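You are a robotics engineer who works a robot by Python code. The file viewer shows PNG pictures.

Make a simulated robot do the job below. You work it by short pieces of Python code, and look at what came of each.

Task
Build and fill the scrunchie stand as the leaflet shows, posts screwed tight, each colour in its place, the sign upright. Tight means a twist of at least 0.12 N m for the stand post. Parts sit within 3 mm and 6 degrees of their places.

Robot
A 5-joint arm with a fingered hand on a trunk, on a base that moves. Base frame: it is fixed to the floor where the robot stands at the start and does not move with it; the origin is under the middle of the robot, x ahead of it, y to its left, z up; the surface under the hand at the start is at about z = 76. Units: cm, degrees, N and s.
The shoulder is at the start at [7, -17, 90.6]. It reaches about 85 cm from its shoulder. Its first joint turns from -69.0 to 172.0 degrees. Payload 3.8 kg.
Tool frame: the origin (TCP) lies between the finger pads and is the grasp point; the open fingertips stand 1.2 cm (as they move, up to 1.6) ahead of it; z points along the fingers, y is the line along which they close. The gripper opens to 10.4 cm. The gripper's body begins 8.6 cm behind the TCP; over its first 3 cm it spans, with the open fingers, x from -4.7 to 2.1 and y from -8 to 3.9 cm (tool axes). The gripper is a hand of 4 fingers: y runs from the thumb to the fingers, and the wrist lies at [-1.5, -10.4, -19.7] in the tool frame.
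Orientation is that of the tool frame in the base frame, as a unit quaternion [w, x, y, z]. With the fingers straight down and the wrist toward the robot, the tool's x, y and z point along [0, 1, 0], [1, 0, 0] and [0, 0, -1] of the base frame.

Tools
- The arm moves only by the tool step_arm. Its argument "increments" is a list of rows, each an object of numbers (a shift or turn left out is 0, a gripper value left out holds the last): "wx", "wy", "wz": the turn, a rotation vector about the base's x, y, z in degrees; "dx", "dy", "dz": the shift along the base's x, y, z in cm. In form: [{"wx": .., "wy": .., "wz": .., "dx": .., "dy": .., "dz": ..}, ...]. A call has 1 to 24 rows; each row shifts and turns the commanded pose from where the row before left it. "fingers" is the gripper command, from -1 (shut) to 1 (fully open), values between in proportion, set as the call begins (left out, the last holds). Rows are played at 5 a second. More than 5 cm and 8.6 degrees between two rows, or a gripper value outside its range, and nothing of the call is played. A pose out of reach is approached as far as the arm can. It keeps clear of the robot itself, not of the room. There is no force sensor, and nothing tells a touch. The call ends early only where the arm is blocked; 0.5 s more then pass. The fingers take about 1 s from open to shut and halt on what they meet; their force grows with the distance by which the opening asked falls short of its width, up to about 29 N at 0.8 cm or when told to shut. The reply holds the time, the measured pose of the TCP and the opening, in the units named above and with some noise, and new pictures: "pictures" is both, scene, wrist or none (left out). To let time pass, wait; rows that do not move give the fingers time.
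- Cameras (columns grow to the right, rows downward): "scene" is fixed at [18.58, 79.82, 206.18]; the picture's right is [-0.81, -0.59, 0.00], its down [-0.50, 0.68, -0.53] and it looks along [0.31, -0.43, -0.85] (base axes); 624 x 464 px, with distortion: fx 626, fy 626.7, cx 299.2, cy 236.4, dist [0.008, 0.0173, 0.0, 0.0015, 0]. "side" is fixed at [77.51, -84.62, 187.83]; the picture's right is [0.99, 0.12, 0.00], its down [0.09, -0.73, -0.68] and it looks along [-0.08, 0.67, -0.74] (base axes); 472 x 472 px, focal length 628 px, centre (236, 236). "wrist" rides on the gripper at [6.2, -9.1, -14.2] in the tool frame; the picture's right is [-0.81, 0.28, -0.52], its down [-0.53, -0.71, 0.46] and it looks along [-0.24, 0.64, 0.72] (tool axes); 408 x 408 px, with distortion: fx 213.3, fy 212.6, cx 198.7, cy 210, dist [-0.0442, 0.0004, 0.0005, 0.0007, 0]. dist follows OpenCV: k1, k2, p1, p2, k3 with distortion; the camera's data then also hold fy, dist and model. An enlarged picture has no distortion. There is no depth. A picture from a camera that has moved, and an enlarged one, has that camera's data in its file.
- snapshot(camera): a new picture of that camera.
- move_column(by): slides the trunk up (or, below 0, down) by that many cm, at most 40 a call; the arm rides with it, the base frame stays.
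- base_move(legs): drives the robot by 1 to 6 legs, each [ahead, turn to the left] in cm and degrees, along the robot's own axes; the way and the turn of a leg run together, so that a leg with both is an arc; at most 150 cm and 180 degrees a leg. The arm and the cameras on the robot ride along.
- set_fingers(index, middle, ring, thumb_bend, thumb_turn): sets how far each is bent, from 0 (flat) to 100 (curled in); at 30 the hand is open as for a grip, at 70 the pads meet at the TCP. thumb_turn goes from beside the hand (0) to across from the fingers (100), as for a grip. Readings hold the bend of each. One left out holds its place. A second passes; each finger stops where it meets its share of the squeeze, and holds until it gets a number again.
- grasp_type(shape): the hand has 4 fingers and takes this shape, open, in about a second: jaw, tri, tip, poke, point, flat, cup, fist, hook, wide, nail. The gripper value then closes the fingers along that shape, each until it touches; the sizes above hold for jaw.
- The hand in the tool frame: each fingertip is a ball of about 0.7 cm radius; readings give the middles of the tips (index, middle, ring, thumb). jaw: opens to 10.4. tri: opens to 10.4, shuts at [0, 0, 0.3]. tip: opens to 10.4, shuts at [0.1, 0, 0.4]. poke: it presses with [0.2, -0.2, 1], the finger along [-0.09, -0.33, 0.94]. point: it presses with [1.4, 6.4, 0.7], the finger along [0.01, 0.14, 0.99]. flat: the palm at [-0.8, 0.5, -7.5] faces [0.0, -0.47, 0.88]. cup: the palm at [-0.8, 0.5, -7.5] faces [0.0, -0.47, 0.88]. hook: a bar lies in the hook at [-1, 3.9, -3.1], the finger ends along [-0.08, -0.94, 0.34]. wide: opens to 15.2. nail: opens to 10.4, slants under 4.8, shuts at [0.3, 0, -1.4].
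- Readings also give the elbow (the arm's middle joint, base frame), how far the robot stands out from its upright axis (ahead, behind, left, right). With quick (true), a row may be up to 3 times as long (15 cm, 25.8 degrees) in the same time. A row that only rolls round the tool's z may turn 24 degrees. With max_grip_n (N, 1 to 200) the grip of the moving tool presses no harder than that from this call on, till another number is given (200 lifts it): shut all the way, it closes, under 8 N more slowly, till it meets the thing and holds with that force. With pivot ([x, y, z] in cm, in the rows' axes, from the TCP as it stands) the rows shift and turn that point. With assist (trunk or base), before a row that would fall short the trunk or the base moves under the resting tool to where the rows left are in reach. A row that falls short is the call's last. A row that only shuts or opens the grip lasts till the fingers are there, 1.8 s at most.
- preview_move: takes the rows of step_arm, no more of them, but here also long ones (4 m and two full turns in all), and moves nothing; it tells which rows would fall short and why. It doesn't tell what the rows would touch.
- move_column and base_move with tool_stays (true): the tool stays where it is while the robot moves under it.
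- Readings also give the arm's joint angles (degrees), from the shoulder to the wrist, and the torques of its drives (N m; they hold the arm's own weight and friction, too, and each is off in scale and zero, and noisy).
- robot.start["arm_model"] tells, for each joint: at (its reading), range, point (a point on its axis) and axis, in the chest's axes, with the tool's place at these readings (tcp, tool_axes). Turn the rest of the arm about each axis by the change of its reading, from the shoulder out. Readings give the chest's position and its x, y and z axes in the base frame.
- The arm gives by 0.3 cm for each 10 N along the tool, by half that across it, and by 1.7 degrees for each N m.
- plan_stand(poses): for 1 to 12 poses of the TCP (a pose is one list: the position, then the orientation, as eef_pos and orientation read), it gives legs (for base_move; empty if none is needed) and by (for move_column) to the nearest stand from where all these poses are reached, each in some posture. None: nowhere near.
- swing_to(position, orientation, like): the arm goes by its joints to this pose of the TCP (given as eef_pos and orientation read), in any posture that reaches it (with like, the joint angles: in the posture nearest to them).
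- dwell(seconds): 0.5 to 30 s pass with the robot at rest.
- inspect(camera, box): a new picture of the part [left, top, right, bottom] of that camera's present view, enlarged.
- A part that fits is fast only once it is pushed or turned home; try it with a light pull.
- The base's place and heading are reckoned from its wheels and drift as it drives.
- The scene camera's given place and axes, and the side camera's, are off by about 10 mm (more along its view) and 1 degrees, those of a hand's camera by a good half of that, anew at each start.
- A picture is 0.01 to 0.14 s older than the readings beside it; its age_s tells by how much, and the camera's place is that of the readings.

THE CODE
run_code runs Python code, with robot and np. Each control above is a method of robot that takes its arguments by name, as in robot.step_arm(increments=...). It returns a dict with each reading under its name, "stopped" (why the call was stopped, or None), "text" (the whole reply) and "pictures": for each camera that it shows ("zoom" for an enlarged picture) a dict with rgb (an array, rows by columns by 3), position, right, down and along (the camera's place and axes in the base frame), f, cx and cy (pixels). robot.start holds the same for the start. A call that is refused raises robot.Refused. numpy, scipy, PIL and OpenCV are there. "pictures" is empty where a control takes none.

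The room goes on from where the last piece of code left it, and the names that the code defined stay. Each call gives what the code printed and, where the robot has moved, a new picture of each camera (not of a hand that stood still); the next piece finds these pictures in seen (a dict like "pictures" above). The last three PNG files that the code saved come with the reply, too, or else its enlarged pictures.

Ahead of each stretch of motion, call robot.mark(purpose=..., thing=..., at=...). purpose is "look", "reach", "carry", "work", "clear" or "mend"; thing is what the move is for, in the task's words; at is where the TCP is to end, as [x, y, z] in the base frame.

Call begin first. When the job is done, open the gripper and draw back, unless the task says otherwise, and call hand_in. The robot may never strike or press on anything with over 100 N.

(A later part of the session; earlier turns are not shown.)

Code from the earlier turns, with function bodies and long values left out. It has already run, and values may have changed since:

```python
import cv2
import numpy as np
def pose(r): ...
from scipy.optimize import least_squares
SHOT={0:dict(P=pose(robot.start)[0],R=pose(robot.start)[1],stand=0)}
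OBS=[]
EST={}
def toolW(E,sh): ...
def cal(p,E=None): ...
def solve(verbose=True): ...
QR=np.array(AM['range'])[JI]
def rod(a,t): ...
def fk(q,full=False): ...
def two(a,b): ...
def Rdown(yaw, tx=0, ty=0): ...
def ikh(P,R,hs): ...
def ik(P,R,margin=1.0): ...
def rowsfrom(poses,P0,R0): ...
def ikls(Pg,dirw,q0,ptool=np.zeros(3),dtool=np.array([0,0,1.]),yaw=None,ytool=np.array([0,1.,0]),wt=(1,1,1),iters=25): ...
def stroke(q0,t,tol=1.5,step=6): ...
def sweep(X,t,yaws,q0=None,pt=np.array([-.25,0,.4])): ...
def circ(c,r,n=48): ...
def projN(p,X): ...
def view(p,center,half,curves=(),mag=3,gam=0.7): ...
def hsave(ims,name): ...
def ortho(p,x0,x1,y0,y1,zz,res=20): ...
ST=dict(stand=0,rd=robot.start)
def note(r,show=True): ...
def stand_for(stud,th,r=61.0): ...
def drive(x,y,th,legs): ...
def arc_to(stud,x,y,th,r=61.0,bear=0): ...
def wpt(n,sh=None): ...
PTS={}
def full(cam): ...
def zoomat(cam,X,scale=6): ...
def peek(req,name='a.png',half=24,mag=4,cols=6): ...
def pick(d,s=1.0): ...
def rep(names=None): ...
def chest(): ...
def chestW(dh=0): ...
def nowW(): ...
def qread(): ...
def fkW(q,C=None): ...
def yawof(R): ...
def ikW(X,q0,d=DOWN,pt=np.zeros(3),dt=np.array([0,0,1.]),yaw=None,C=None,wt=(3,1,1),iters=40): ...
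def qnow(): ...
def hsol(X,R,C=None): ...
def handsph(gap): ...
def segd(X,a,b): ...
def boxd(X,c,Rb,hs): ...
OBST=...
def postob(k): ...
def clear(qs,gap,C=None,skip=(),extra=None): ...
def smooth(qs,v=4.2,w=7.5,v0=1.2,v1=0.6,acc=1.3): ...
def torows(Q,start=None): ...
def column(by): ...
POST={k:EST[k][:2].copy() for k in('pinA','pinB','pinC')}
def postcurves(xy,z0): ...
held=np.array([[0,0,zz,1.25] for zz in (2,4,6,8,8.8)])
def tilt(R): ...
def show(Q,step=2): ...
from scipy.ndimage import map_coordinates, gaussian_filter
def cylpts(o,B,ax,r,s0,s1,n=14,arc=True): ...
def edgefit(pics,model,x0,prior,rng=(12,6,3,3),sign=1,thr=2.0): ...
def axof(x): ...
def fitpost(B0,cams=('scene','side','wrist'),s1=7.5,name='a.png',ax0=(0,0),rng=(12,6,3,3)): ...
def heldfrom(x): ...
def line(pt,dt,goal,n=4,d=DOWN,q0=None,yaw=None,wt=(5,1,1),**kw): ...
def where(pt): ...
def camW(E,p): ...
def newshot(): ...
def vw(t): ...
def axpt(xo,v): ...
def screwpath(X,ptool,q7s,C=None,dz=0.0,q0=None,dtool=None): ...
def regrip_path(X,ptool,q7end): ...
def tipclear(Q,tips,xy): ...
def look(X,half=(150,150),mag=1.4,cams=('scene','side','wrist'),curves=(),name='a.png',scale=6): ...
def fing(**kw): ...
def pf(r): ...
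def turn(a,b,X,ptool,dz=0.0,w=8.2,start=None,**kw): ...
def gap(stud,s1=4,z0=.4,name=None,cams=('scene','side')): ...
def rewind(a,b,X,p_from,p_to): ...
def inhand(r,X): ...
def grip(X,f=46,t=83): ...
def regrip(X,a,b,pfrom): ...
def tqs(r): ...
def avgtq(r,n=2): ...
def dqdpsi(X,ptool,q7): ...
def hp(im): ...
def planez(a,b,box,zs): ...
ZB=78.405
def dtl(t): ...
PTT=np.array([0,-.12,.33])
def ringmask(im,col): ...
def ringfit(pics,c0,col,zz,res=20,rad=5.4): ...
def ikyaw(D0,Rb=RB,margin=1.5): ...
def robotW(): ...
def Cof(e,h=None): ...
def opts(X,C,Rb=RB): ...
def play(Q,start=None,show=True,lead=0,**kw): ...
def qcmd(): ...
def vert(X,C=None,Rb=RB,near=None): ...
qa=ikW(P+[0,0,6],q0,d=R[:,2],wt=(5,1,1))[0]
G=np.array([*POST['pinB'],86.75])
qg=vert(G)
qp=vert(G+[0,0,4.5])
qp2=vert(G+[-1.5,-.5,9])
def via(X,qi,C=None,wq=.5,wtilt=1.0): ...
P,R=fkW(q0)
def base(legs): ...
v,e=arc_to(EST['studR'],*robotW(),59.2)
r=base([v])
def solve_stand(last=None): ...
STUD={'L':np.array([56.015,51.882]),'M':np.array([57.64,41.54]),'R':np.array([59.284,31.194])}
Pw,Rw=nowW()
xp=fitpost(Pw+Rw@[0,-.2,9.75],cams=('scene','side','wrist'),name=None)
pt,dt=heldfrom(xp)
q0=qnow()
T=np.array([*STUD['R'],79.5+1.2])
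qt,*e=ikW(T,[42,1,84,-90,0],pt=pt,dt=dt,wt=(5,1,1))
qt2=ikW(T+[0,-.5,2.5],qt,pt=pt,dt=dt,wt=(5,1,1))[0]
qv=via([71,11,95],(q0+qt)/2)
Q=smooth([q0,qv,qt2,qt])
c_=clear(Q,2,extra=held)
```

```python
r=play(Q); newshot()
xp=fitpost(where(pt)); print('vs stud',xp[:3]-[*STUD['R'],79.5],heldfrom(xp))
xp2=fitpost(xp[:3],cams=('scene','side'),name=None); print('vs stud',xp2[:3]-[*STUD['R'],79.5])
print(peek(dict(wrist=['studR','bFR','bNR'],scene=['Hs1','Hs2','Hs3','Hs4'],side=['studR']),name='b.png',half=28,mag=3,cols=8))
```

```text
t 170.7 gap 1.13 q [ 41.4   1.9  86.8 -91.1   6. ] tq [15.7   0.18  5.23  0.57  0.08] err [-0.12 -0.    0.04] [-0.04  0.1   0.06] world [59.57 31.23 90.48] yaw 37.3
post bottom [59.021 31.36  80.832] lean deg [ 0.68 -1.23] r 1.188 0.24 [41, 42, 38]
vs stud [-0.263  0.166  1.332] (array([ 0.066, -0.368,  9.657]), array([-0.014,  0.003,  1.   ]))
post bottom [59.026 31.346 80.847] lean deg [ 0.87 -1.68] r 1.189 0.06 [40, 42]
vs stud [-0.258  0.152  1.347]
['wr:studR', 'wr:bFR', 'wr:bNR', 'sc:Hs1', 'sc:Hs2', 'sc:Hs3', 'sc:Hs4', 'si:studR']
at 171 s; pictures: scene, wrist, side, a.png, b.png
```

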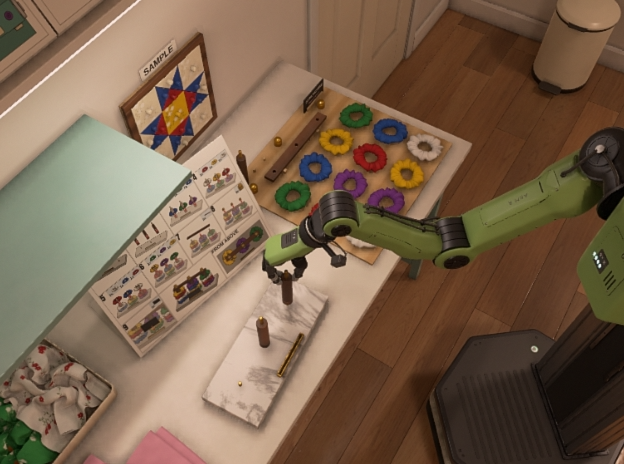

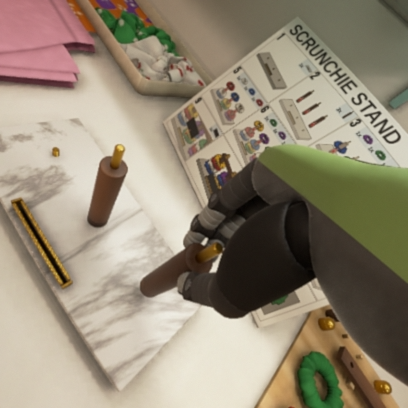

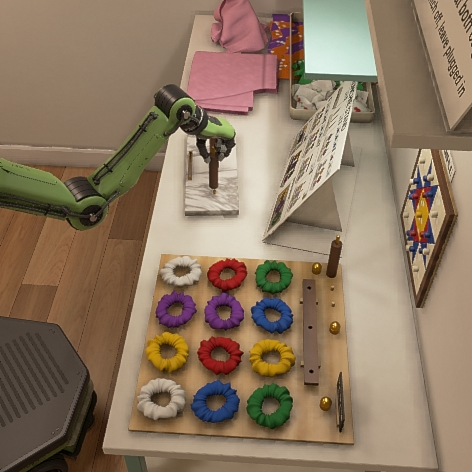

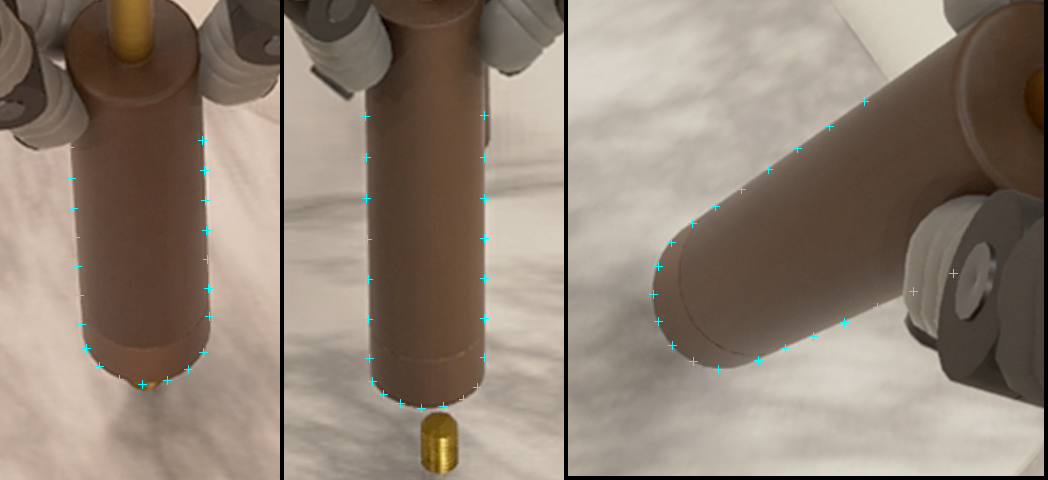

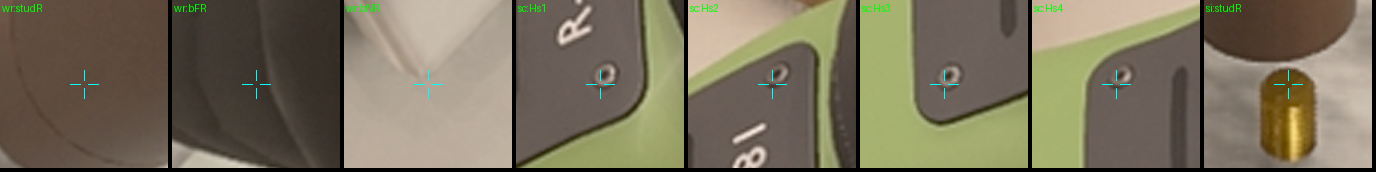

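```python
pick({'sc:Hs1':(5,-10),'sc:Hs2':(6,-11),'sc:Hs3':(6,-9),'sc:Hs4':(6,-9),'wr:bNR':(-5,-6,3)},0.8); solve_stand()
def insert_post(k,xp):
    S3=np.array([*STUD[k],79.5]); pt,dt=heldfrom(xp)
    r=play(line(pt,dt,S3+[0,0,.3],v=.6,v0=.5,v1=.3)); newshot()
    xp=fitpost(where(pt),cams=('scene','side'),name=None); print('vs stud',xp[:3]-S3); pt,dt=heldfrom(xp)
    assert np.linalg.norm(xp[:2]-S3[:2])<.16
    q=qnow(); qs=[q]
    for zz in(.12,-.15,-.5,-.85): q=ikW(S3+[0,0,zz],q,pt=pt,dt=dt,wt=(5,1,1))[0]; qs.append(q)
    r=play(smooth(qs,v=.25,v0=.15,v1=.15)); newshot()
    xp=fitpost([*STUD[k],ZB+.5],cams=('scene','side'),name='a.png'); print('gap',xp[:3]-[*STUD[k],ZB]); return xp
xp=insert_post('R',xp2)
```

```text
stand 2 [-0.45  0.69] 0.86 change [-0.   -0.07] resid max 0.6 Hs2 shot [ 0.02 -0.04  0.04]
t 171.5 gap 1.22 q [ 41.    1.7  85.1 -89.2   2.9] tq [15.86  0.23  5.67  0.7   0.09] err [ 0.04 -0.01  0.02] [ 0.17 -0.17 -0.13] world [59.71 31.3  89.46] yaw 40.1
post bottom [59.422 31.152 79.721] lean deg [-0.35  0.63] r 1.186 0.06 [41, 40]
vs stud [ 0.138 -0.042  0.221]
t 172.9 gap 1.24 q [ 40.    1.8  84.9 -87.8   4.1] tq [14.41  0.42  4.27  0.19  0.05] err [0.1  0.13 0.21] [ 0.07 -0.16 -0.09] world [59.73 31.36 88.6 ] yaw 39.0
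post bottom [59.269 31.196 78.874] lean deg [ 0.23 -0.3 ] r 1.182 0.03 [41, 42]
gap [-0.015  0.002  0.469]
at 173 s; pictures: scene, wrist, side, a.png
```

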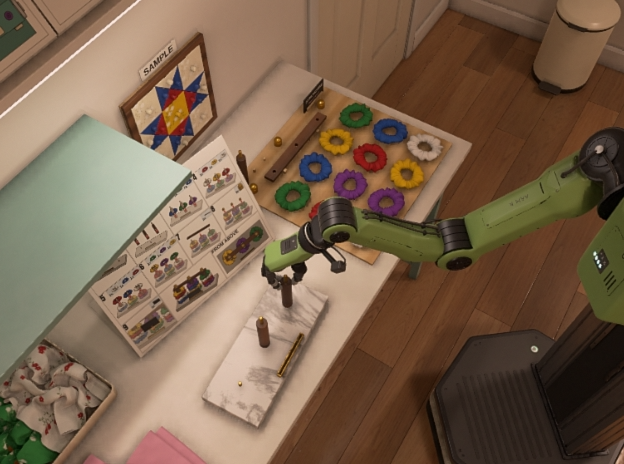

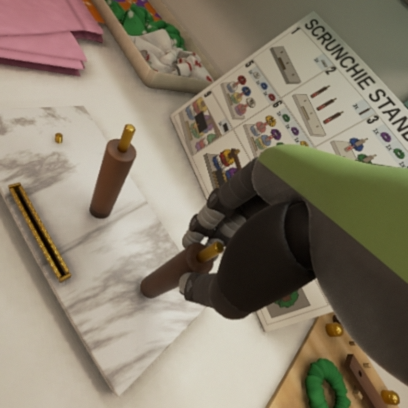

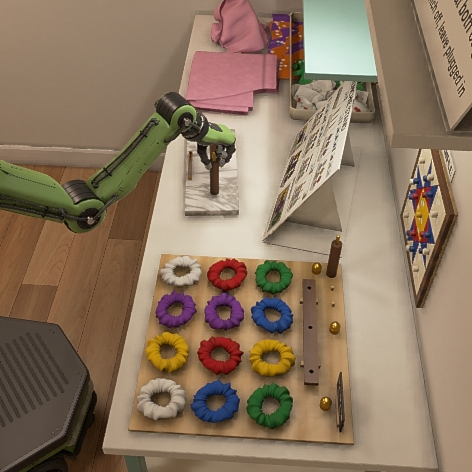

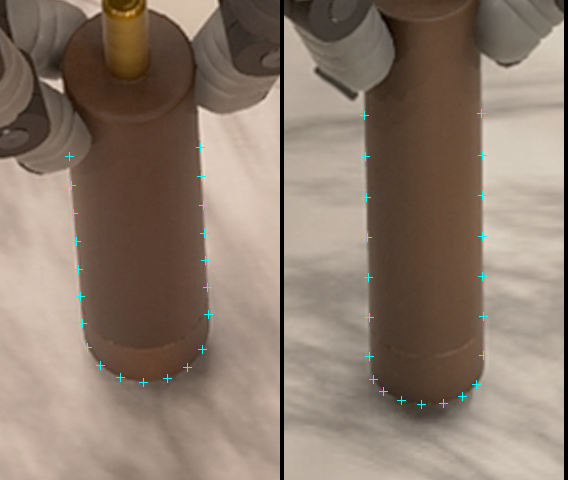

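```python
PTS_=axpt(1.45,-1.3)
def first_regrip(k,g):
    X=np.array([*STUD[k],ZB+g+9.4])
    E=screwpath(X,PTS_,np.linspace(-168,168,12))[1].max(0); print('stroke err',E); assert E[1]<1.7
    robot.mark(purpose="reach",thing="stand post",at=X.round(1).tolist())
    r=fing(index=24,middle=24,thumb_bend=54,thumb_turn=100)
    for i in range(3):
        if max(r['bend'][:2])<=36: break
        r=note(robot.dwell(seconds=0.5),False); pf(r)
    q=qcmd(); P,R=fkW(q); p0=R.T@(X-P); qs=[q]
    for s in (.33,.66):
        q=ikW(X,q,pt=p0+(PTS_-p0)*s,dt=dtl(37*s),wt=(5,1,1))[0]; qs.append(q)
    qs[2][4]-=4
    qs+=list(screwpath(X,PTS_,np.linspace(-25,-168,9),q0=q)[0])
    Q=smooth(qs,v=3.2,w=13,v0=.6,acc=.7); print(len(Q),clear(Q,6,skip=[k]))
    r=play(Q,start=ST['cmd'],quick=True); pf(r); print(inhand(r,X),tqs(r)); return X
g=.48; X=first_regrip('R',g)
```

```text
stroke err [0.    0.803]
t 174.2 None [45.0, 47.0, 100.0, 53.0, 100.0] [[2.07, -1.06, 2.8], [0.5, -1.31, 2.86], [-1.03, 0.19, -5.56], [1.48, -6.02, -1.48]] tq [0.58, 0.06]
t 174.7 None [39.0, 37.0, 100.0, 53.0, 100.0] [[2.13, -0.45, 3.19], [0.33, -0.22, 3.57], [-1.03, 0.19, -5.56], [1.48, -6.02, -1.48]] tq [0.52, 0.13]
t 175.2 None [33.0, 31.0, 100.0, 51.0, 100.0] [[2.06, 0.72, 3.61], [0.37, 0.7, 3.96], [-1.03, 0.19, -5.56], [1.46, -6.0, -1.49]] tq [0.48, 0.12]
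20 {'M': (4.2, 9, 6)}
t 179.6 gap 7.59 q [  58.7   -1.5   51.3 -109.9 -168.1] tq [18.71 -0.73  5.52 -0.18  0.06] err [-0.02  0.05  0.  ] [ 0.14 -0.15  0.23] world [61.16 32.4  88.28] yaw -147.6
t 179.6 None [27.0, 24.0, 100.0, 58.0, 99.0] [[2.05, 1.29, 3.9], [0.38, 1.85, 4.32], [-1.03, 0.19, -5.56], [1.54, -5.99, -1.53]] tq [-0.18, 0.06]
(array([ 1.49, -1.29, -0.01]), [2.64, 3.33, 2.92, 4.7]) [18.71 -0.73  5.52 -0.18  0.06]
at 180 s; pictures: scene, wrist, side
```

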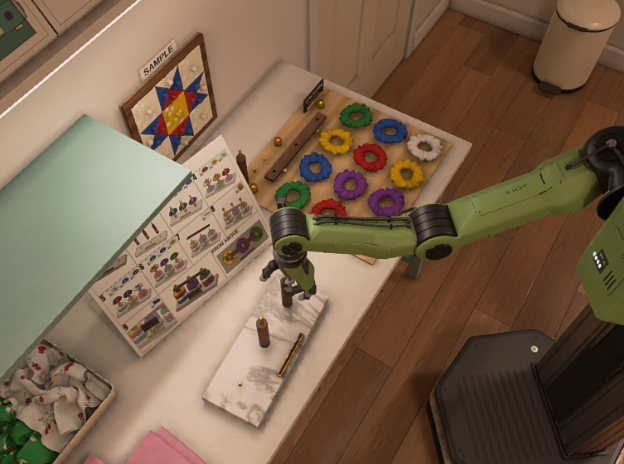

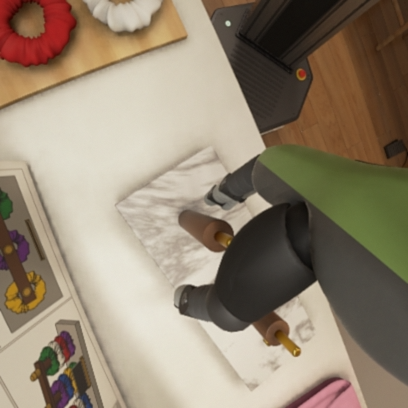

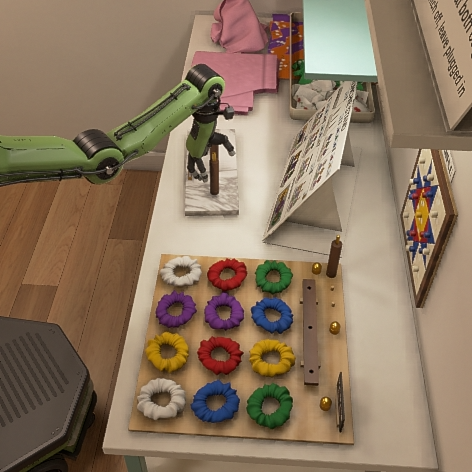

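```python
def grip(X):
    robot.mark(purpose="work",thing="stand post",at=X.round(1).tolist())
    r=fing(index=37,middle=39,thumb_bend=79,thumb_turn=100); ph,d=inhand(r,X); print('   shut',ph,d,tqs(r))
    return r,d
r,d=grip(X)
```

```text
t 180.9 None [30.0, 38.0, 100.0, 77.0, 100.0] [[2.08, 1.13, 3.78], [0.38, 0.16, 3.27], [-1.03, 0.19, -5.56], [1.79, -3.1, 0.04]] tq [-0.57, 0.08]
   shut [ 1.51 -1.16 -0.03] [2.36, 1.74, 2.88, 1.96] [17.83 -1.01  3.7  -0.57  0.08]
at 181 s; pictures: scene, wrist, side
```

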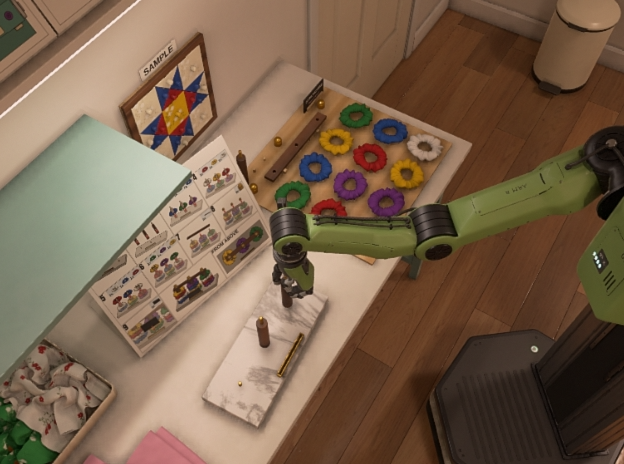

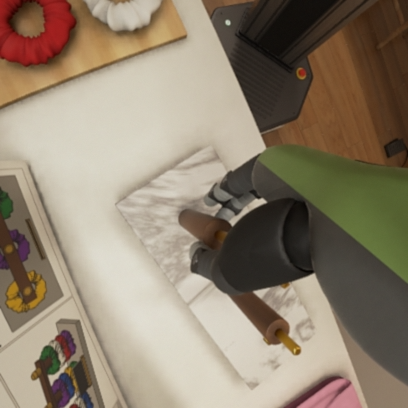

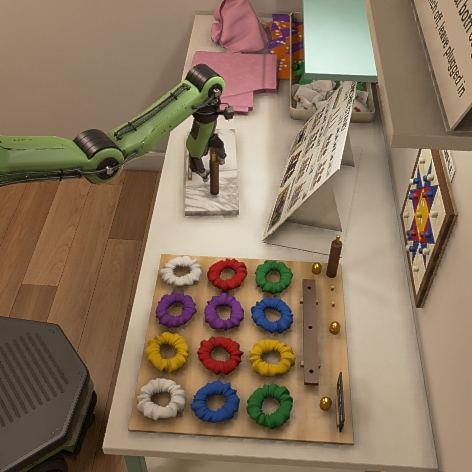

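```python
r=fing(index=41); ph,d=inhand(r,X); print(ph,d,tqs(r))
pcur=PTS_
r=turn(-168,168,X,pcur,dz=-.11); pf(r); print(inhand(r,X))
def gap(k,g0,name=None):
    newshot(); x=fitpost([*STUD[k],ZB+g0],cams=('scene','side'),name=name,s1=4,rng=(7,5,3,3)); print('   gap',(x[:3]-[*STUD[k],ZB]).round(3)); return x[2]-ZB
g=gap('R',g-.11,'a.png')
```

```text
t 181.9 None [36.0, 40.0, 100.0, 80.0, 100.0] [[2.14, 0.34, 3.53], [0.38, -0.04, 3.1], [-1.03, 0.19, -5.56], [1.73, -2.91, 0.22]] tq [-0.6, 0.08]
[ 1.72 -1.2  -0.06] [1.6, 1.77, 3.08, 1.71] [17.02 -1.24  4.19 -0.6   0.08]
t 191.4 gap 3.19 q [  58.    -1.1   52.6 -111.1  168.1] tq [17.76  0.03  5.32 -0.18  0.07] err [-0.02  0.13  0.04] [-0.31  0.3  -0.17] world [60.54 33.15 88.22] yaw -124.3
t 191.4 None [36.0, 39.0, 100.0, 78.0, 100.0] [[2.23, 0.33, 3.42], [0.38, 0.06, 3.12], [-1.03, 0.19, -5.56], [1.51, -3.0, 0.14]] tq [-0.18, 0.07]
(array([ 1.55, -1.2 , -0.05]), [1.67, 1.72, 2.93, 1.8])
post bottom [59.27  31.192 78.818] lean deg [ 0.08 -0.24] r 1.184 0.13 [42, 42]
   gap [-0.014 -0.002  0.413]
at 191 s; pictures: scene, wrist, side, a.png
```

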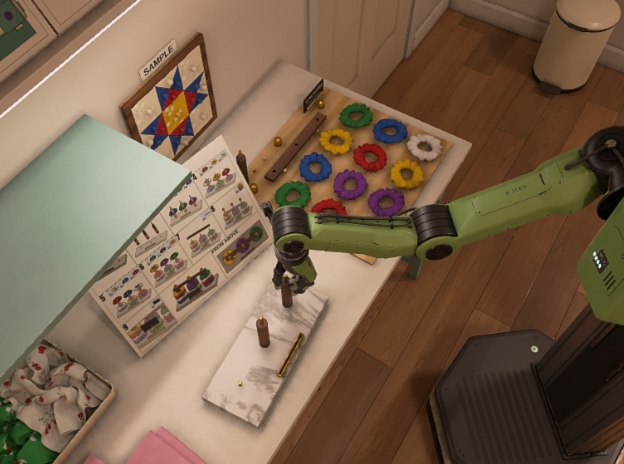

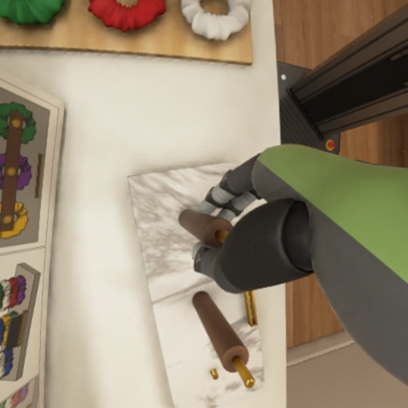

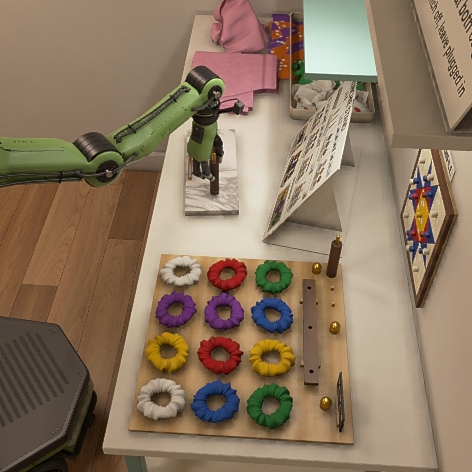

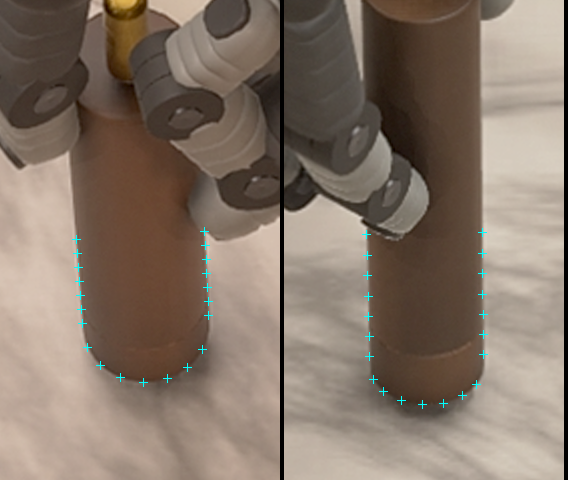

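```python
def grip(X,i=45,m=44,t=83):
    robot.mark(purpose="work",thing="stand post",at=X.round(1).tolist())
    r=fing(index=i,middle=m,thumb_bend=t,thumb_turn=100); ph,d=inhand(r,X); print('   shut',ph,d,tqs(r))
    if max(d[:2])>2.05:
        r=fing(index=i,middle=m); ph,d=inhand(r,X); print('   again',ph,d,tqs(r))
    return r,d
def regrip(X,a,b,pfrom):
    robot.mark(purpose="reach",thing="stand post",at=X.round(1).tolist())
    r=fing(index=27,middle=27,thumb_bend=68,thumb_turn=100); ph,d=inhand(r,X); print('   open',ph,d)
    if min(d)<2.15: r=note(robot.dwell(seconds=0.5),False); ph,d=inhand(r,X); print('   open',ph,d)
    assert min(d)>2.1
    r=rewind(a,b,X,pfrom,PTS_); pf(r)
    return grip(X)
PTS_=axpt(1.52,-1.2)
X=np.array([*STUD['R'],ZB+g+9.4]); r,d=regrip(X,168,-168,pcur); pcur=PTS_
g1=gap('R',g)
r=turn(-168,168,X,pcur,dz=-.11); pf(r); print(inhand(r,X)); g=gap('R',g-.11,'a.png')
```

```text
t 192.6 None [31.0, 28.0, 100.0, 68.0, 100.0] [[2.13, 1.06, 3.74], [0.28, 1.29, 4.05], [-1.03, 0.19, -5.56], [1.52, -4.5, -0.33]] tq [-0.12, 0.05]
   open [ 1.54 -1.22  0.  ] [2.36, 2.81, 2.93, 3.28]
t 199.5 gap 5.53 q [  58.9   -1.5   50.6 -109.3 -168.1] tq [19.02 -1.43  5.05 -0.08  0.08] err [ 0.09 -0.11 -0.22] [ 0.08 -0.1   0.03] world [61.32 32.36 87.99] yaw -147.8
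t 199.5 None [28.0, 27.0, 100.0, 68.0, 100.0] [[2.09, 1.22, 3.8], [0.3, 1.34, 4.08], [-1.03, 0.19, -5.56], [1.48, -4.34, -0.36]] tq [-0.08, 0.08]
t 200.7 None [29.0, 39.0, 100.0, 82.0, 100.0] [[2.17, 1.02, 3.8], [0.29, -0.0, 3.22], [-1.03, 0.19, -5.56], [1.8, -2.72, 0.29]] tq [-1.26, 0.18]
   shut [ 1.62 -0.94  0.06] [2.04, 1.63, 2.88, 1.79] [16.43 -1.34  3.76 -1.26  0.18]
post bottom [59.268 31.196 78.82 ] lean deg [ 0.26 -0.78] r 1.186 0.05 [38, 40]
   gap [-0.016  0.002  0.415]
t 210.4 gap 3.82 q [  57.6   -1.4   53.  -110.7  168.3] tq [17.28  2.89  4.69 -0.88  0.21] err [-0.17  0.41 -0.19] [ 0.09  0.06 -0.03] world [60.39 33.54 87.92] yaw -124.2
t 210.4 None [29.0, 41.0, 100.0, 79.0, 100.0] [[2.23, 1.08, 3.74], [0.35, -0.11, 3.05], [-1.03, 0.19, -5.56], [1.45, -2.75, 0.19]] tq [-0.88, 0.21]
(array([ 1.89, -0.96, -0.31]), [2.07, 1.76, 3.14, 1.84])
post bottom [59.264 31.193 78.711] lean deg [ 0.4 -0.4] r 1.185 0.04 [36, 39]
   gap [-0.02  -0.001  0.306]
at 210 s; pictures: scene, wrist, side, a.png
```

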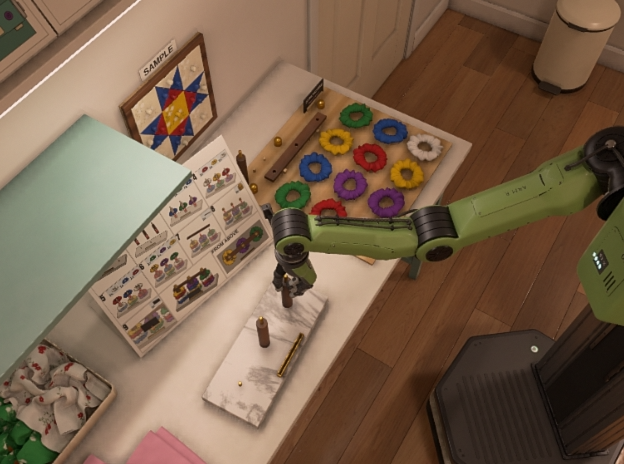

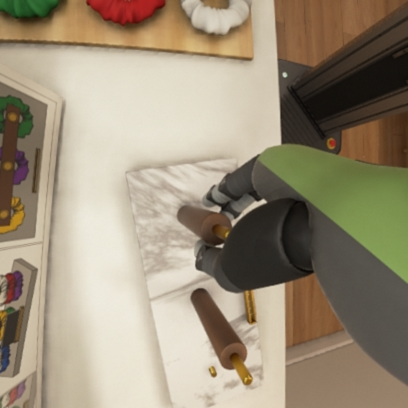

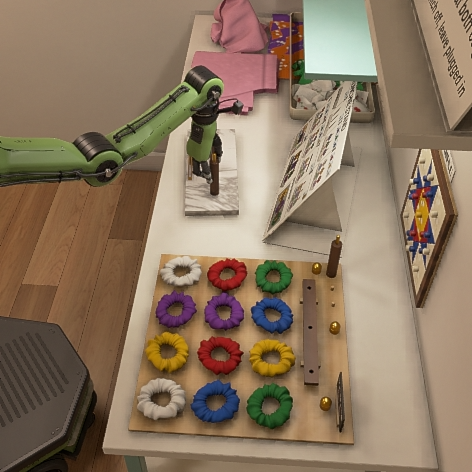

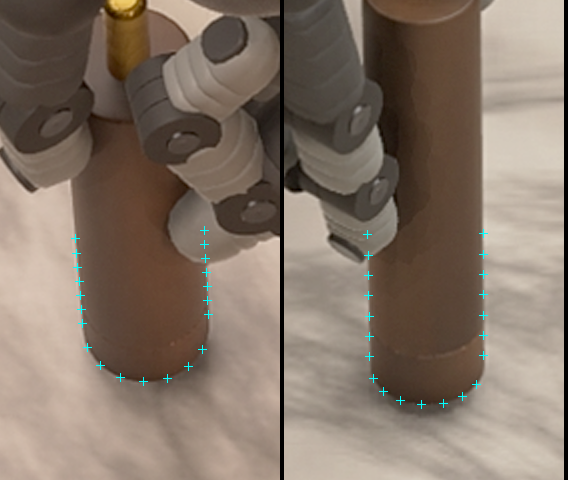

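```python
def grip(X,i=45,m=44,t=83):
    robot.mark(purpose="work",thing="stand post",at=X.round(1).tolist())
    r=fing(index=i,middle=m,thumb_bend=t,thumb_turn=100); ph,d=inhand(r,X); print('   shut',ph,d,tqs(r))
    if max(d[:2])>2.3:
        r=fing(index=i,middle=m); ph,d=inhand(r,X); print('   again',ph,d,tqs(r))
    return r,d
for k in range(2):
    X=np.array([*STUD['R'],ZB+g+9.45]); r,d=regrip(X,168,-168,pcur)
    r=turn(-168,168,X,pcur,dz=-.11); pf(r); print(inhand(r,X)); g=gap('R',g-.11,'a.png')
```

```text
t 211.4 None [27.0, 28.0, 100.0, 68.0, 100.0] [[2.25, 1.48, 3.92], [0.35, 1.38, 4.02], [-1.03, 0.19, -5.56], [1.51, -4.6, -0.58]] tq [-0.11, 0.03]
   open [ 1.57 -1.2  -0.12] [2.76, 2.85, 2.95, 3.4]
t 217.8 gap 5.67 q [  59.2   -1.5   49.9 -109.2 -168. ] tq [18.45 -0.5   5.29 -0.3   0.  ] err [ 0.07  0.   -0.21] [-0.12  0.06 -0.04] world [61.3  32.47 87.94] yaw -147.8
t 217.8 None [27.0, 27.0, 100.0, 69.0, 100.0] [[2.25, 1.48, 3.92], [0.44, 1.35, 4.2], [-1.03, 0.19, -5.56], [1.5, -4.32, -0.26]] tq [-0.3, 0.0]
t 219.0 None [35.0, 39.0, 100.0, 82.0, 100.0] [[2.18, 0.38, 3.42], [0.32, -0.03, 3.23], [-1.03, 0.19, -5.56], [1.89, -2.85, 0.26]] tq [-0.79, 0.15]
   shut [ 1.54 -0.93 -0.02] [1.46, 1.52, 2.8, 1.95] [17.58 -1.34  3.41 -0.79  0.15]
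t 228.6 gap 3.14 q [  57.9   -1.1   52.3 -110.7  168.5] tq [17.78  1.7   4.56 -0.14  0.13] err [ 0.05 -0.04 -0.18] [-0.4   0.3  -0.62] world [60.61 33.1  87.88] yaw -124.7
t 228.6 None [37.0, 40.0, 100.0, 81.0, 100.0] [[2.17, 0.31, 3.37], [0.13, -0.17, 3.24], [-1.03, 0.19, -5.56], [1.29, -3.01, 0.17]] tq [-0.14, 0.13]
(array([ 1.48, -1.2 , -0.26]), [1.66, 1.7, 2.87, 1.82])
post bottom [59.268 31.188 78.6  ] lean deg [0.02 0.12] r 1.186 0.03 [40, 42]
   gap [-0.016 -0.006  0.195]
t 229.8 None [29.0, 27.0, 100.0, 69.0, 100.0] [[2.11, 1.07, 3.8], [0.47, 1.42, 4.1], [-1.03, 0.19, -5.56], [1.44, -5.03, -0.51]] tq [-0.11, -0.04]
   open [ 1.44 -1.2  -0.17] [2.37, 2.79, 2.83, 3.83]
t 236.2 gap 5.47 q [  59.    -1.5   50.  -109.  -168. ] tq [17.66 -0.85  5.58 -0.32  0.05] err [-0.01 -0.03 -0.19] [ 0.03 -0.19  0.02] world [61.22 32.44 87.85] yaw -147.8
t 236.2 None [28.0, 27.0, 100.0, 69.0, 100.0] [[2.08, 1.23, 3.78], [0.47, 1.42, 4.1], [-1.03, 0.19, -5.56], [1.5, -4.27, -0.35]] tq [-0.32, 0.05]
t 237.5 None [30.0, 38.0, 100.0, 82.0, 100.0] [[2.19, 0.95, 3.81], [0.35, 0.06, 3.25], [-1.03, 0.19, -5.56], [1.76, -2.75, 0.3]] tq [-1.04, 0.13]
   shut [ 1.47 -1.09 -0.12] [2.16, 1.61, 2.81, 1.69] [15.68 -1.29  3.93 -1.04  0.13]
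t 246.9 gap 3.6 q [  57.6   -1.4   52.7 -110.2  168.9] tq [16.9   5.88  3.85 -1.16  0.3 ] err [-0.13  0.49 -0.19] [ 0.04  0.01 -0.57] world [60.42 33.63 87.76] yaw -124.7
t 246.9 None [30.0, 45.0, 100.0, 82.0, 100.0] [[2.19, 0.95, 3.81], [0.29, -0.73, 2.77], [-1.03, 0.19, -5.56], [1.28, -2.61, 0.2]] tq [-1.16, 0.3]
(array([ 1.92, -0.87, -0.3 ]), [1.84, 1.64, 3.13, 1.85])
post bottom [59.272 31.193 78.508] lean deg [ 0.22 -0.6 ] r 1.187 0.04 [38, 39]
   gap [-0.012 -0.001  0.103]
at 247 s; pictures: scene, wrist, side, a.png
```

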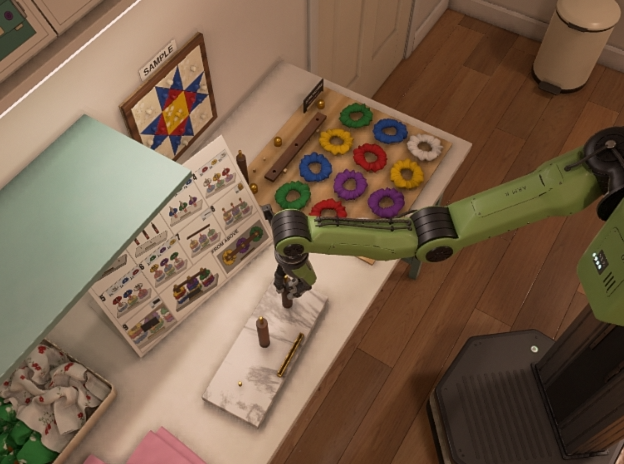

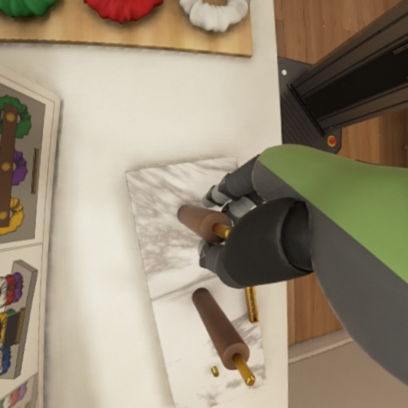

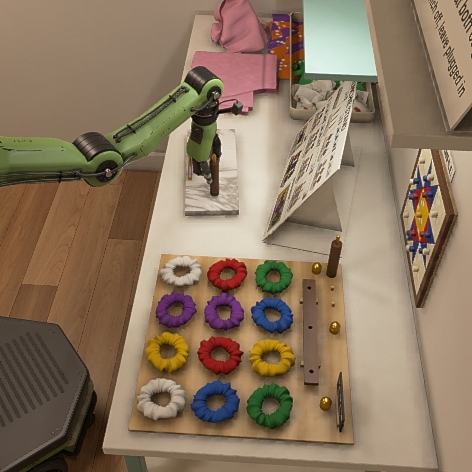

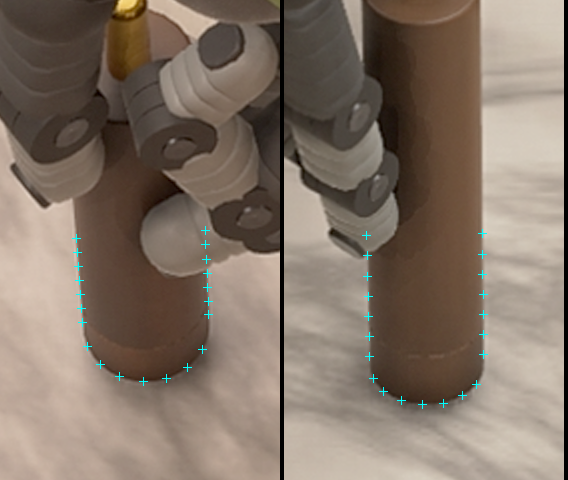

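```python
def grip(X,i=45,m=44,t=83):
    robot.mark(purpose="work",thing="stand post",at=X.round(1).tolist())
    r=fing(index=i,middle=m,thumb_bend=t,thumb_turn=100); ph,d=inhand(r,X); print('   shut',ph,d,tqs(r))
    if max(d[:2])>2.0:
        r=fing(index=i); ph,d=inhand(r,X); print('   again',ph,d,tqs(r))
    return r,d
X=np.array([*STUD['R'],ZB+g+9.6]); r,d=regrip(X,168,-168,pcur)
r=turn(-168,168,X,pcur,dz=-.1); pf(r); print(inhand(r,X)); g=gap('R',0.02,'a.png')
```

```text
t 248.3 None [28.0, 27.0, 100.0, 68.0, 100.0] [[2.07, 1.12, 3.74], [0.45, 1.49, 4.11], [-1.03, 0.19, -5.56], [1.41, -4.72, -0.57]] tq [-0.13, 0.0]
   open [ 1.52 -1.19 -0.38] [2.37, 2.89, 2.9, 3.53]
t 254.9 gap 5.56 q [  59.1   -1.5   49.9 -109.2 -167.7] tq [17.8  -0.29  4.94 -0.22  0.11] err [ 0.01 -0.02 -0.14] [-0.25  0.14 -0.49] world [61.24 32.45 87.96] yaw -148.2
t 254.9 None [28.0, 27.0, 100.0, 68.0, 100.0] [[2.21, 1.1, 3.82], [0.45, 1.49, 4.11], [-1.03, 0.19, -5.56], [1.52, -4.37, -0.3]] tq [-0.22, 0.11]
t 256.1 None [30.0, 39.0, 100.0, 82.0, 100.0] [[2.15, 1.03, 3.82], [0.25, 0.03, 3.36], [-1.03, 0.19, -5.56], [1.89, -2.71, 0.35]] tq [-1.28, 0.2]
   shut [ 1.46 -1.02 -0.04] [2.16, 1.6, 2.77, 1.74] [16.06 -1.42  4.45 -1.28  0.2 ]
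t 257.1 None [31.0, 39.0, 100.0, 81.0, 100.0] [[2.23, 0.83, 3.73], [0.36, -0.1, 3.09], [-1.03, 0.19, -5.56], [1.89, -2.95, 0.17]] tq [-1.03, 0.15]
   again [ 1.6  -1.12 -0.15] [2.05, 1.61, 2.94, 1.85] [17.76  0.07  4.39 -1.03  0.15]
t 266.5 gap 3.75 q [  58.    -1.3   52.  -110.5  168.7] tq [18.47  2.84  4.89 -0.61  0.25] err [-0.2   0.29 -0.11] [-0.33  0.4  -0.61] world [60.36 33.42 87.9 ] yaw -124.8
t 266.5 None [29.0, 41.0, 100.0, 82.0, 99.0] [[2.19, 1.02, 3.75], [0.42, -0.25, 3.09], [-1.03, 0.19, -5.56], [2.38, -2.81, 0.18]] tq [-0.61, 0.25]
(array([ 1.87, -1.08, -0.2 ]), [2.12, 1.67, 3.17, 1.8])
post bottom [59.266 31.194 78.409] lean deg [ 0.29 -0.42] r 1.186 0.21 [37, 39]
   gap [-0.018  0.     0.004]
at 266 s; pictures: scene, wrist, side, a.png
```

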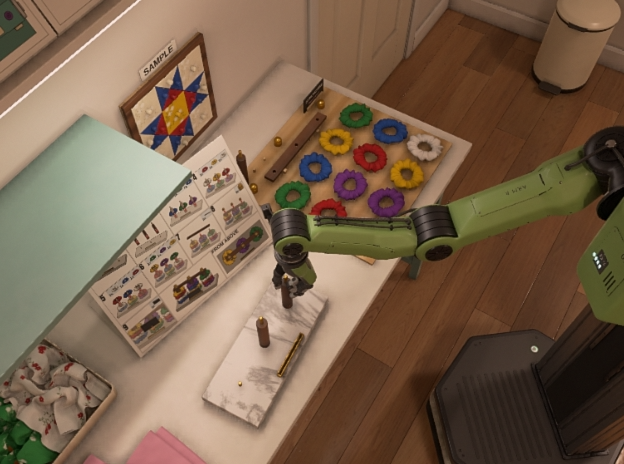

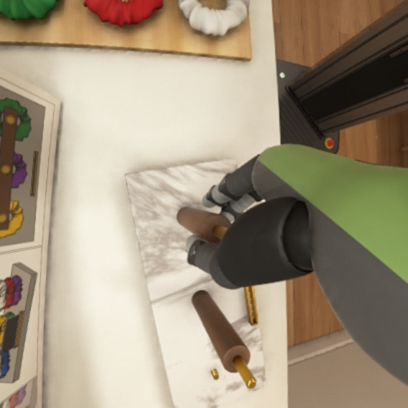

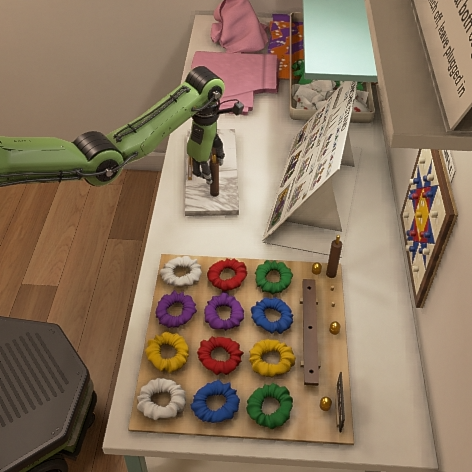

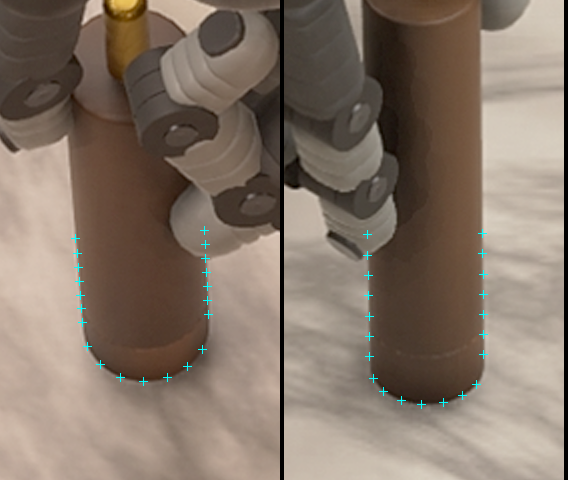

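```python
def to_pinch(k,q7from):
    X=np.array([*STUD[k],ZB+9.45]); XT=np.array([*STUD[k],ZB+10.5-1.45])
    Qw,E=screwpath(XT,PTT,np.linspace(-26,26,7),q0=[45,1,75,-92],dtool=dtl(15))
    robot.mark(purpose="reach",thing="stand post",at=XT.round(1).tolist())
    r=note(robot.grasp_type(shape="tri"),False); pf(r); ph,d=inhand(r,X); print(ph,d)
    if min(d)<2.1: r=note(robot.dwell(seconds=0.5),False); ph,d=inhand(r,X); print(ph,d)
    assert min(d)>2.05
    p1=axpt(1.45,-1.7)
    qs=[qnow()]+list(screwpath(X,p1,np.linspace(q7from-25,25,max(2,int(abs(q7from-50)/20)+1)),q0=qread())[0])
    P,R=fkW(qs[-1]); p0=R.T@(XT-P)
    qs+=[screwpath(XT,(p0+PTT)/2,[-8],q0=qs[-1],dtool=dtl(27))[0][0],Qw[0]]
    Q=smooth(qs,v=3.2,w=13,v0=.8,acc=.8); print(len(Q),clear(Q,10,skip=[k]))
    r=play(Q,quick=True); Pw,Rw=nowW(); print(r['fingertips'],Rw.T@(XT-Pw)); return XT,Qw
def tighten(k,XT,Qw):
    robot.mark(purpose="work",thing="stand post",at=XT.round(1).tolist())
    st=pose(ST['rd']); free=tqs(ST['rd'])
    r=note(robot.step_arm(increments=[{}],fingers=-1,max_grip_n=26),False); print(r['fingertips'],tqs(r))
    r=play(smooth(Qw,v=3,w=5.5,v0=2,v1=2),start=st); Pw,Rw=nowW(); print(r['fingertips'],Rw.T@(XT-Pw))
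    d=tqs(r)-free; print('free',free,'twist about',round((d[4]+d[1]/0.68*0.038)/0.93,2)); return gap(k,0.0)
XT,Qw=to_pinch('R',168)
Pw,Rw=nowW()
if np.abs((Rw.T@(XT-Pw))[:2]).max()<.45: g=tighten('R',XT,Qw)
```

```text
t 267.4 None [29.0, 33.0, 100.0, 62.0, 99.0] [[2.27, 0.96, 3.85], [0.37, 0.53, 3.76], [-0.98, -0.16, -5.42], [1.98, -4.52, -0.67]] tq [-0.11, -0.1]
[ 1.38 -1.19 -0.07] [2.33, 1.99, 2.57, 3.38]
[ 1.39 -1.17 -0.07] [2.36, 2.26, 2.41, 7.17]
19 {'marble': (5.0, 0, 0), 'M': (2.6, 18, 2)}
t 272.2 gap 10.21 q [ 52.1  -0.4  64.  -96.1 -26. ] tq [18.27 -0.83  5.04  0.37  0.05] err [-0.14 -0.01  0.08] [ 0.11 -0.08  0.06] world [59.19 31.4  87.81] yaw 65.5
[[0.85, 5.89, 0.31], [-0.89, 5.86, 0.35], [-2.47, -0.67, -5.62], [-0.06, -5.88, 0.25]] [-0.111 -0.024  0.405]
[[0.9, 1.35, 0.26], [-1.08, 1.65, 0.45], [-2.5, -0.54, -6.54], [0.02, -1.78, 0.25]] [18.07  1.05  6.17  0.12  0.02]
t 279.2 gap 1.6 q [ 49.1   2.5  69.1 -97.2  25.6] tq [17.86  3.01  5.37 -0.27  0.09] err [-0.06  0.25  0.  ] [ 0.39 -0.67  0.43] world [59.45 31.45 87.73] yaw 19.7
[[0.86, 1.14, 0.29], [-0.81, 1.69, 0.45], [-2.53, -0.36, -6.54], [-0.35, -1.84, 0.24]] [-0.23  -0.148  0.305]
free [18.27 -0.83  5.04  0.37  0.05] twist about 0.27
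post bottom [59.267 31.196 78.403] lean deg [ 0.33 -0.41] r 1.185 0.06 [42, 42]
   gap [-0.017  0.002 -0.002]
at 279 s; pictures: scene, wrist, side, 430_zoom.png, 431_zoom.png
```

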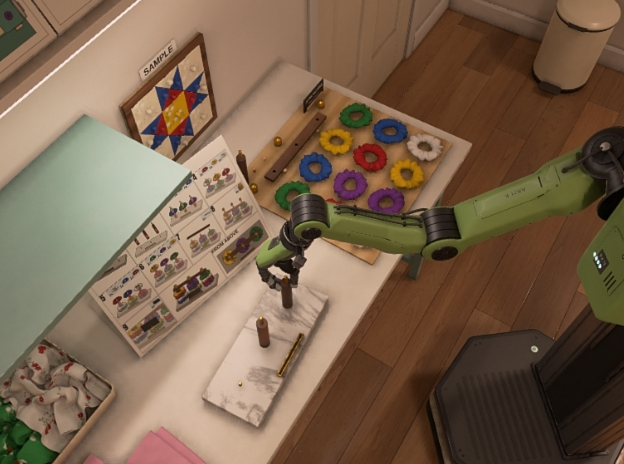

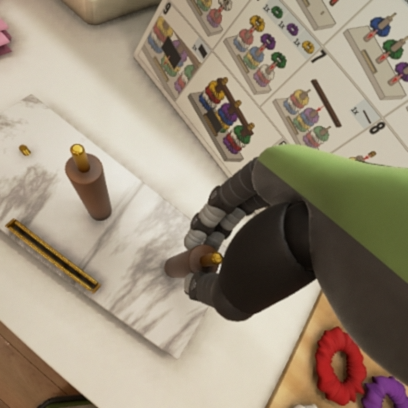

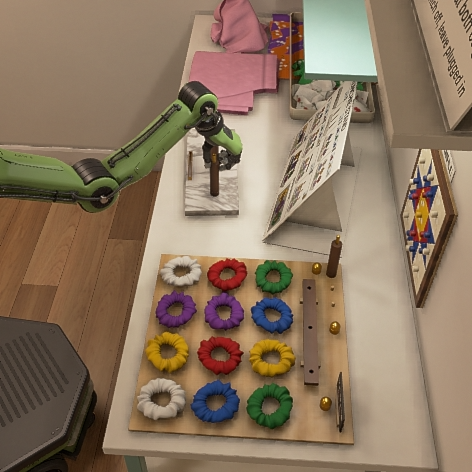

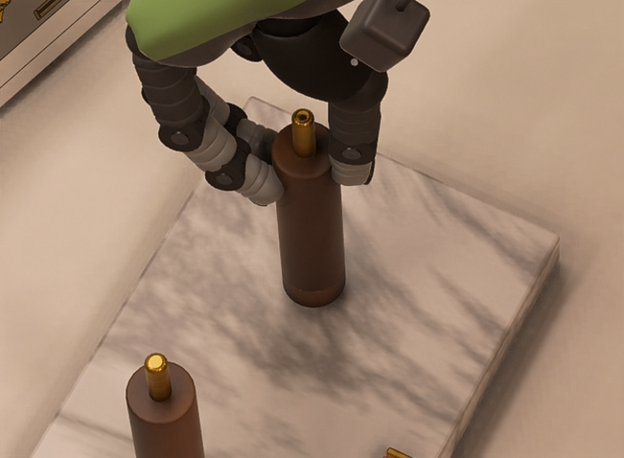

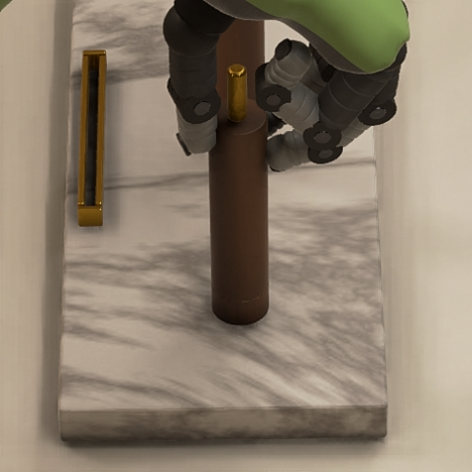

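```python
def unwrap(p,k,z0=1.6,z1=7.0,r=1.19):
    o=p['position']; a0=np.arctan2(o[1]-STUD[k][1],o[0]-STUD[k][0]); a=np.radians(np.arange(-70,70.1,.5))+np.radians(round(np.degrees(a0))); zz=np.arange(z1,z0,-.03)
    A,ZZ=np.meshgrid(a,zz); Xs=np.c_[(STUD[k][0]-.018+r*np.cos(A)).ravel(),(STUD[k][1]+r*np.sin(A)).ravel(),(ZB+ZZ).ravel()]
    uv=projN(p,Xs).astype(np.float32).reshape(*A.shape,2); im=cv2.remap(p['rgb'],uv[...,0],uv[...,1],cv2.INTER_LINEAR).astype(float)
    g=np.log(im.mean(2)+3); g=gaussian_filter(g,(4,1.2))-gaussian_filter(g,(4,14)); return g,np.degrees(a)
def grain(k): return [unwrap(cal(zoomat(c,[*STUD[k],ZB+4.5],6 if c!='wrist' else 4)),k) for c in('scene','side','wrist')]
Ga=grain('R'); Gb=grain('R')
hsave([np.repeat(np.clip(128+np.vstack([a[0],b[0]])*3500,0,255).astype(np.uint8)[...,None],3,2) for a,b in zip(Ga,Gb)],'a.png')
T,a=avgtq(ST['rd'],2); print(a)
```

```text
[[17.86  3.01  5.37 -0.27  0.09]
 [17.2   2.99  4.71 -0.35  0.13]
 [17.47  2.7   4.89 -0.38  0.07]]
at 280 s; pictures: scene, wrist, side, a.png
```

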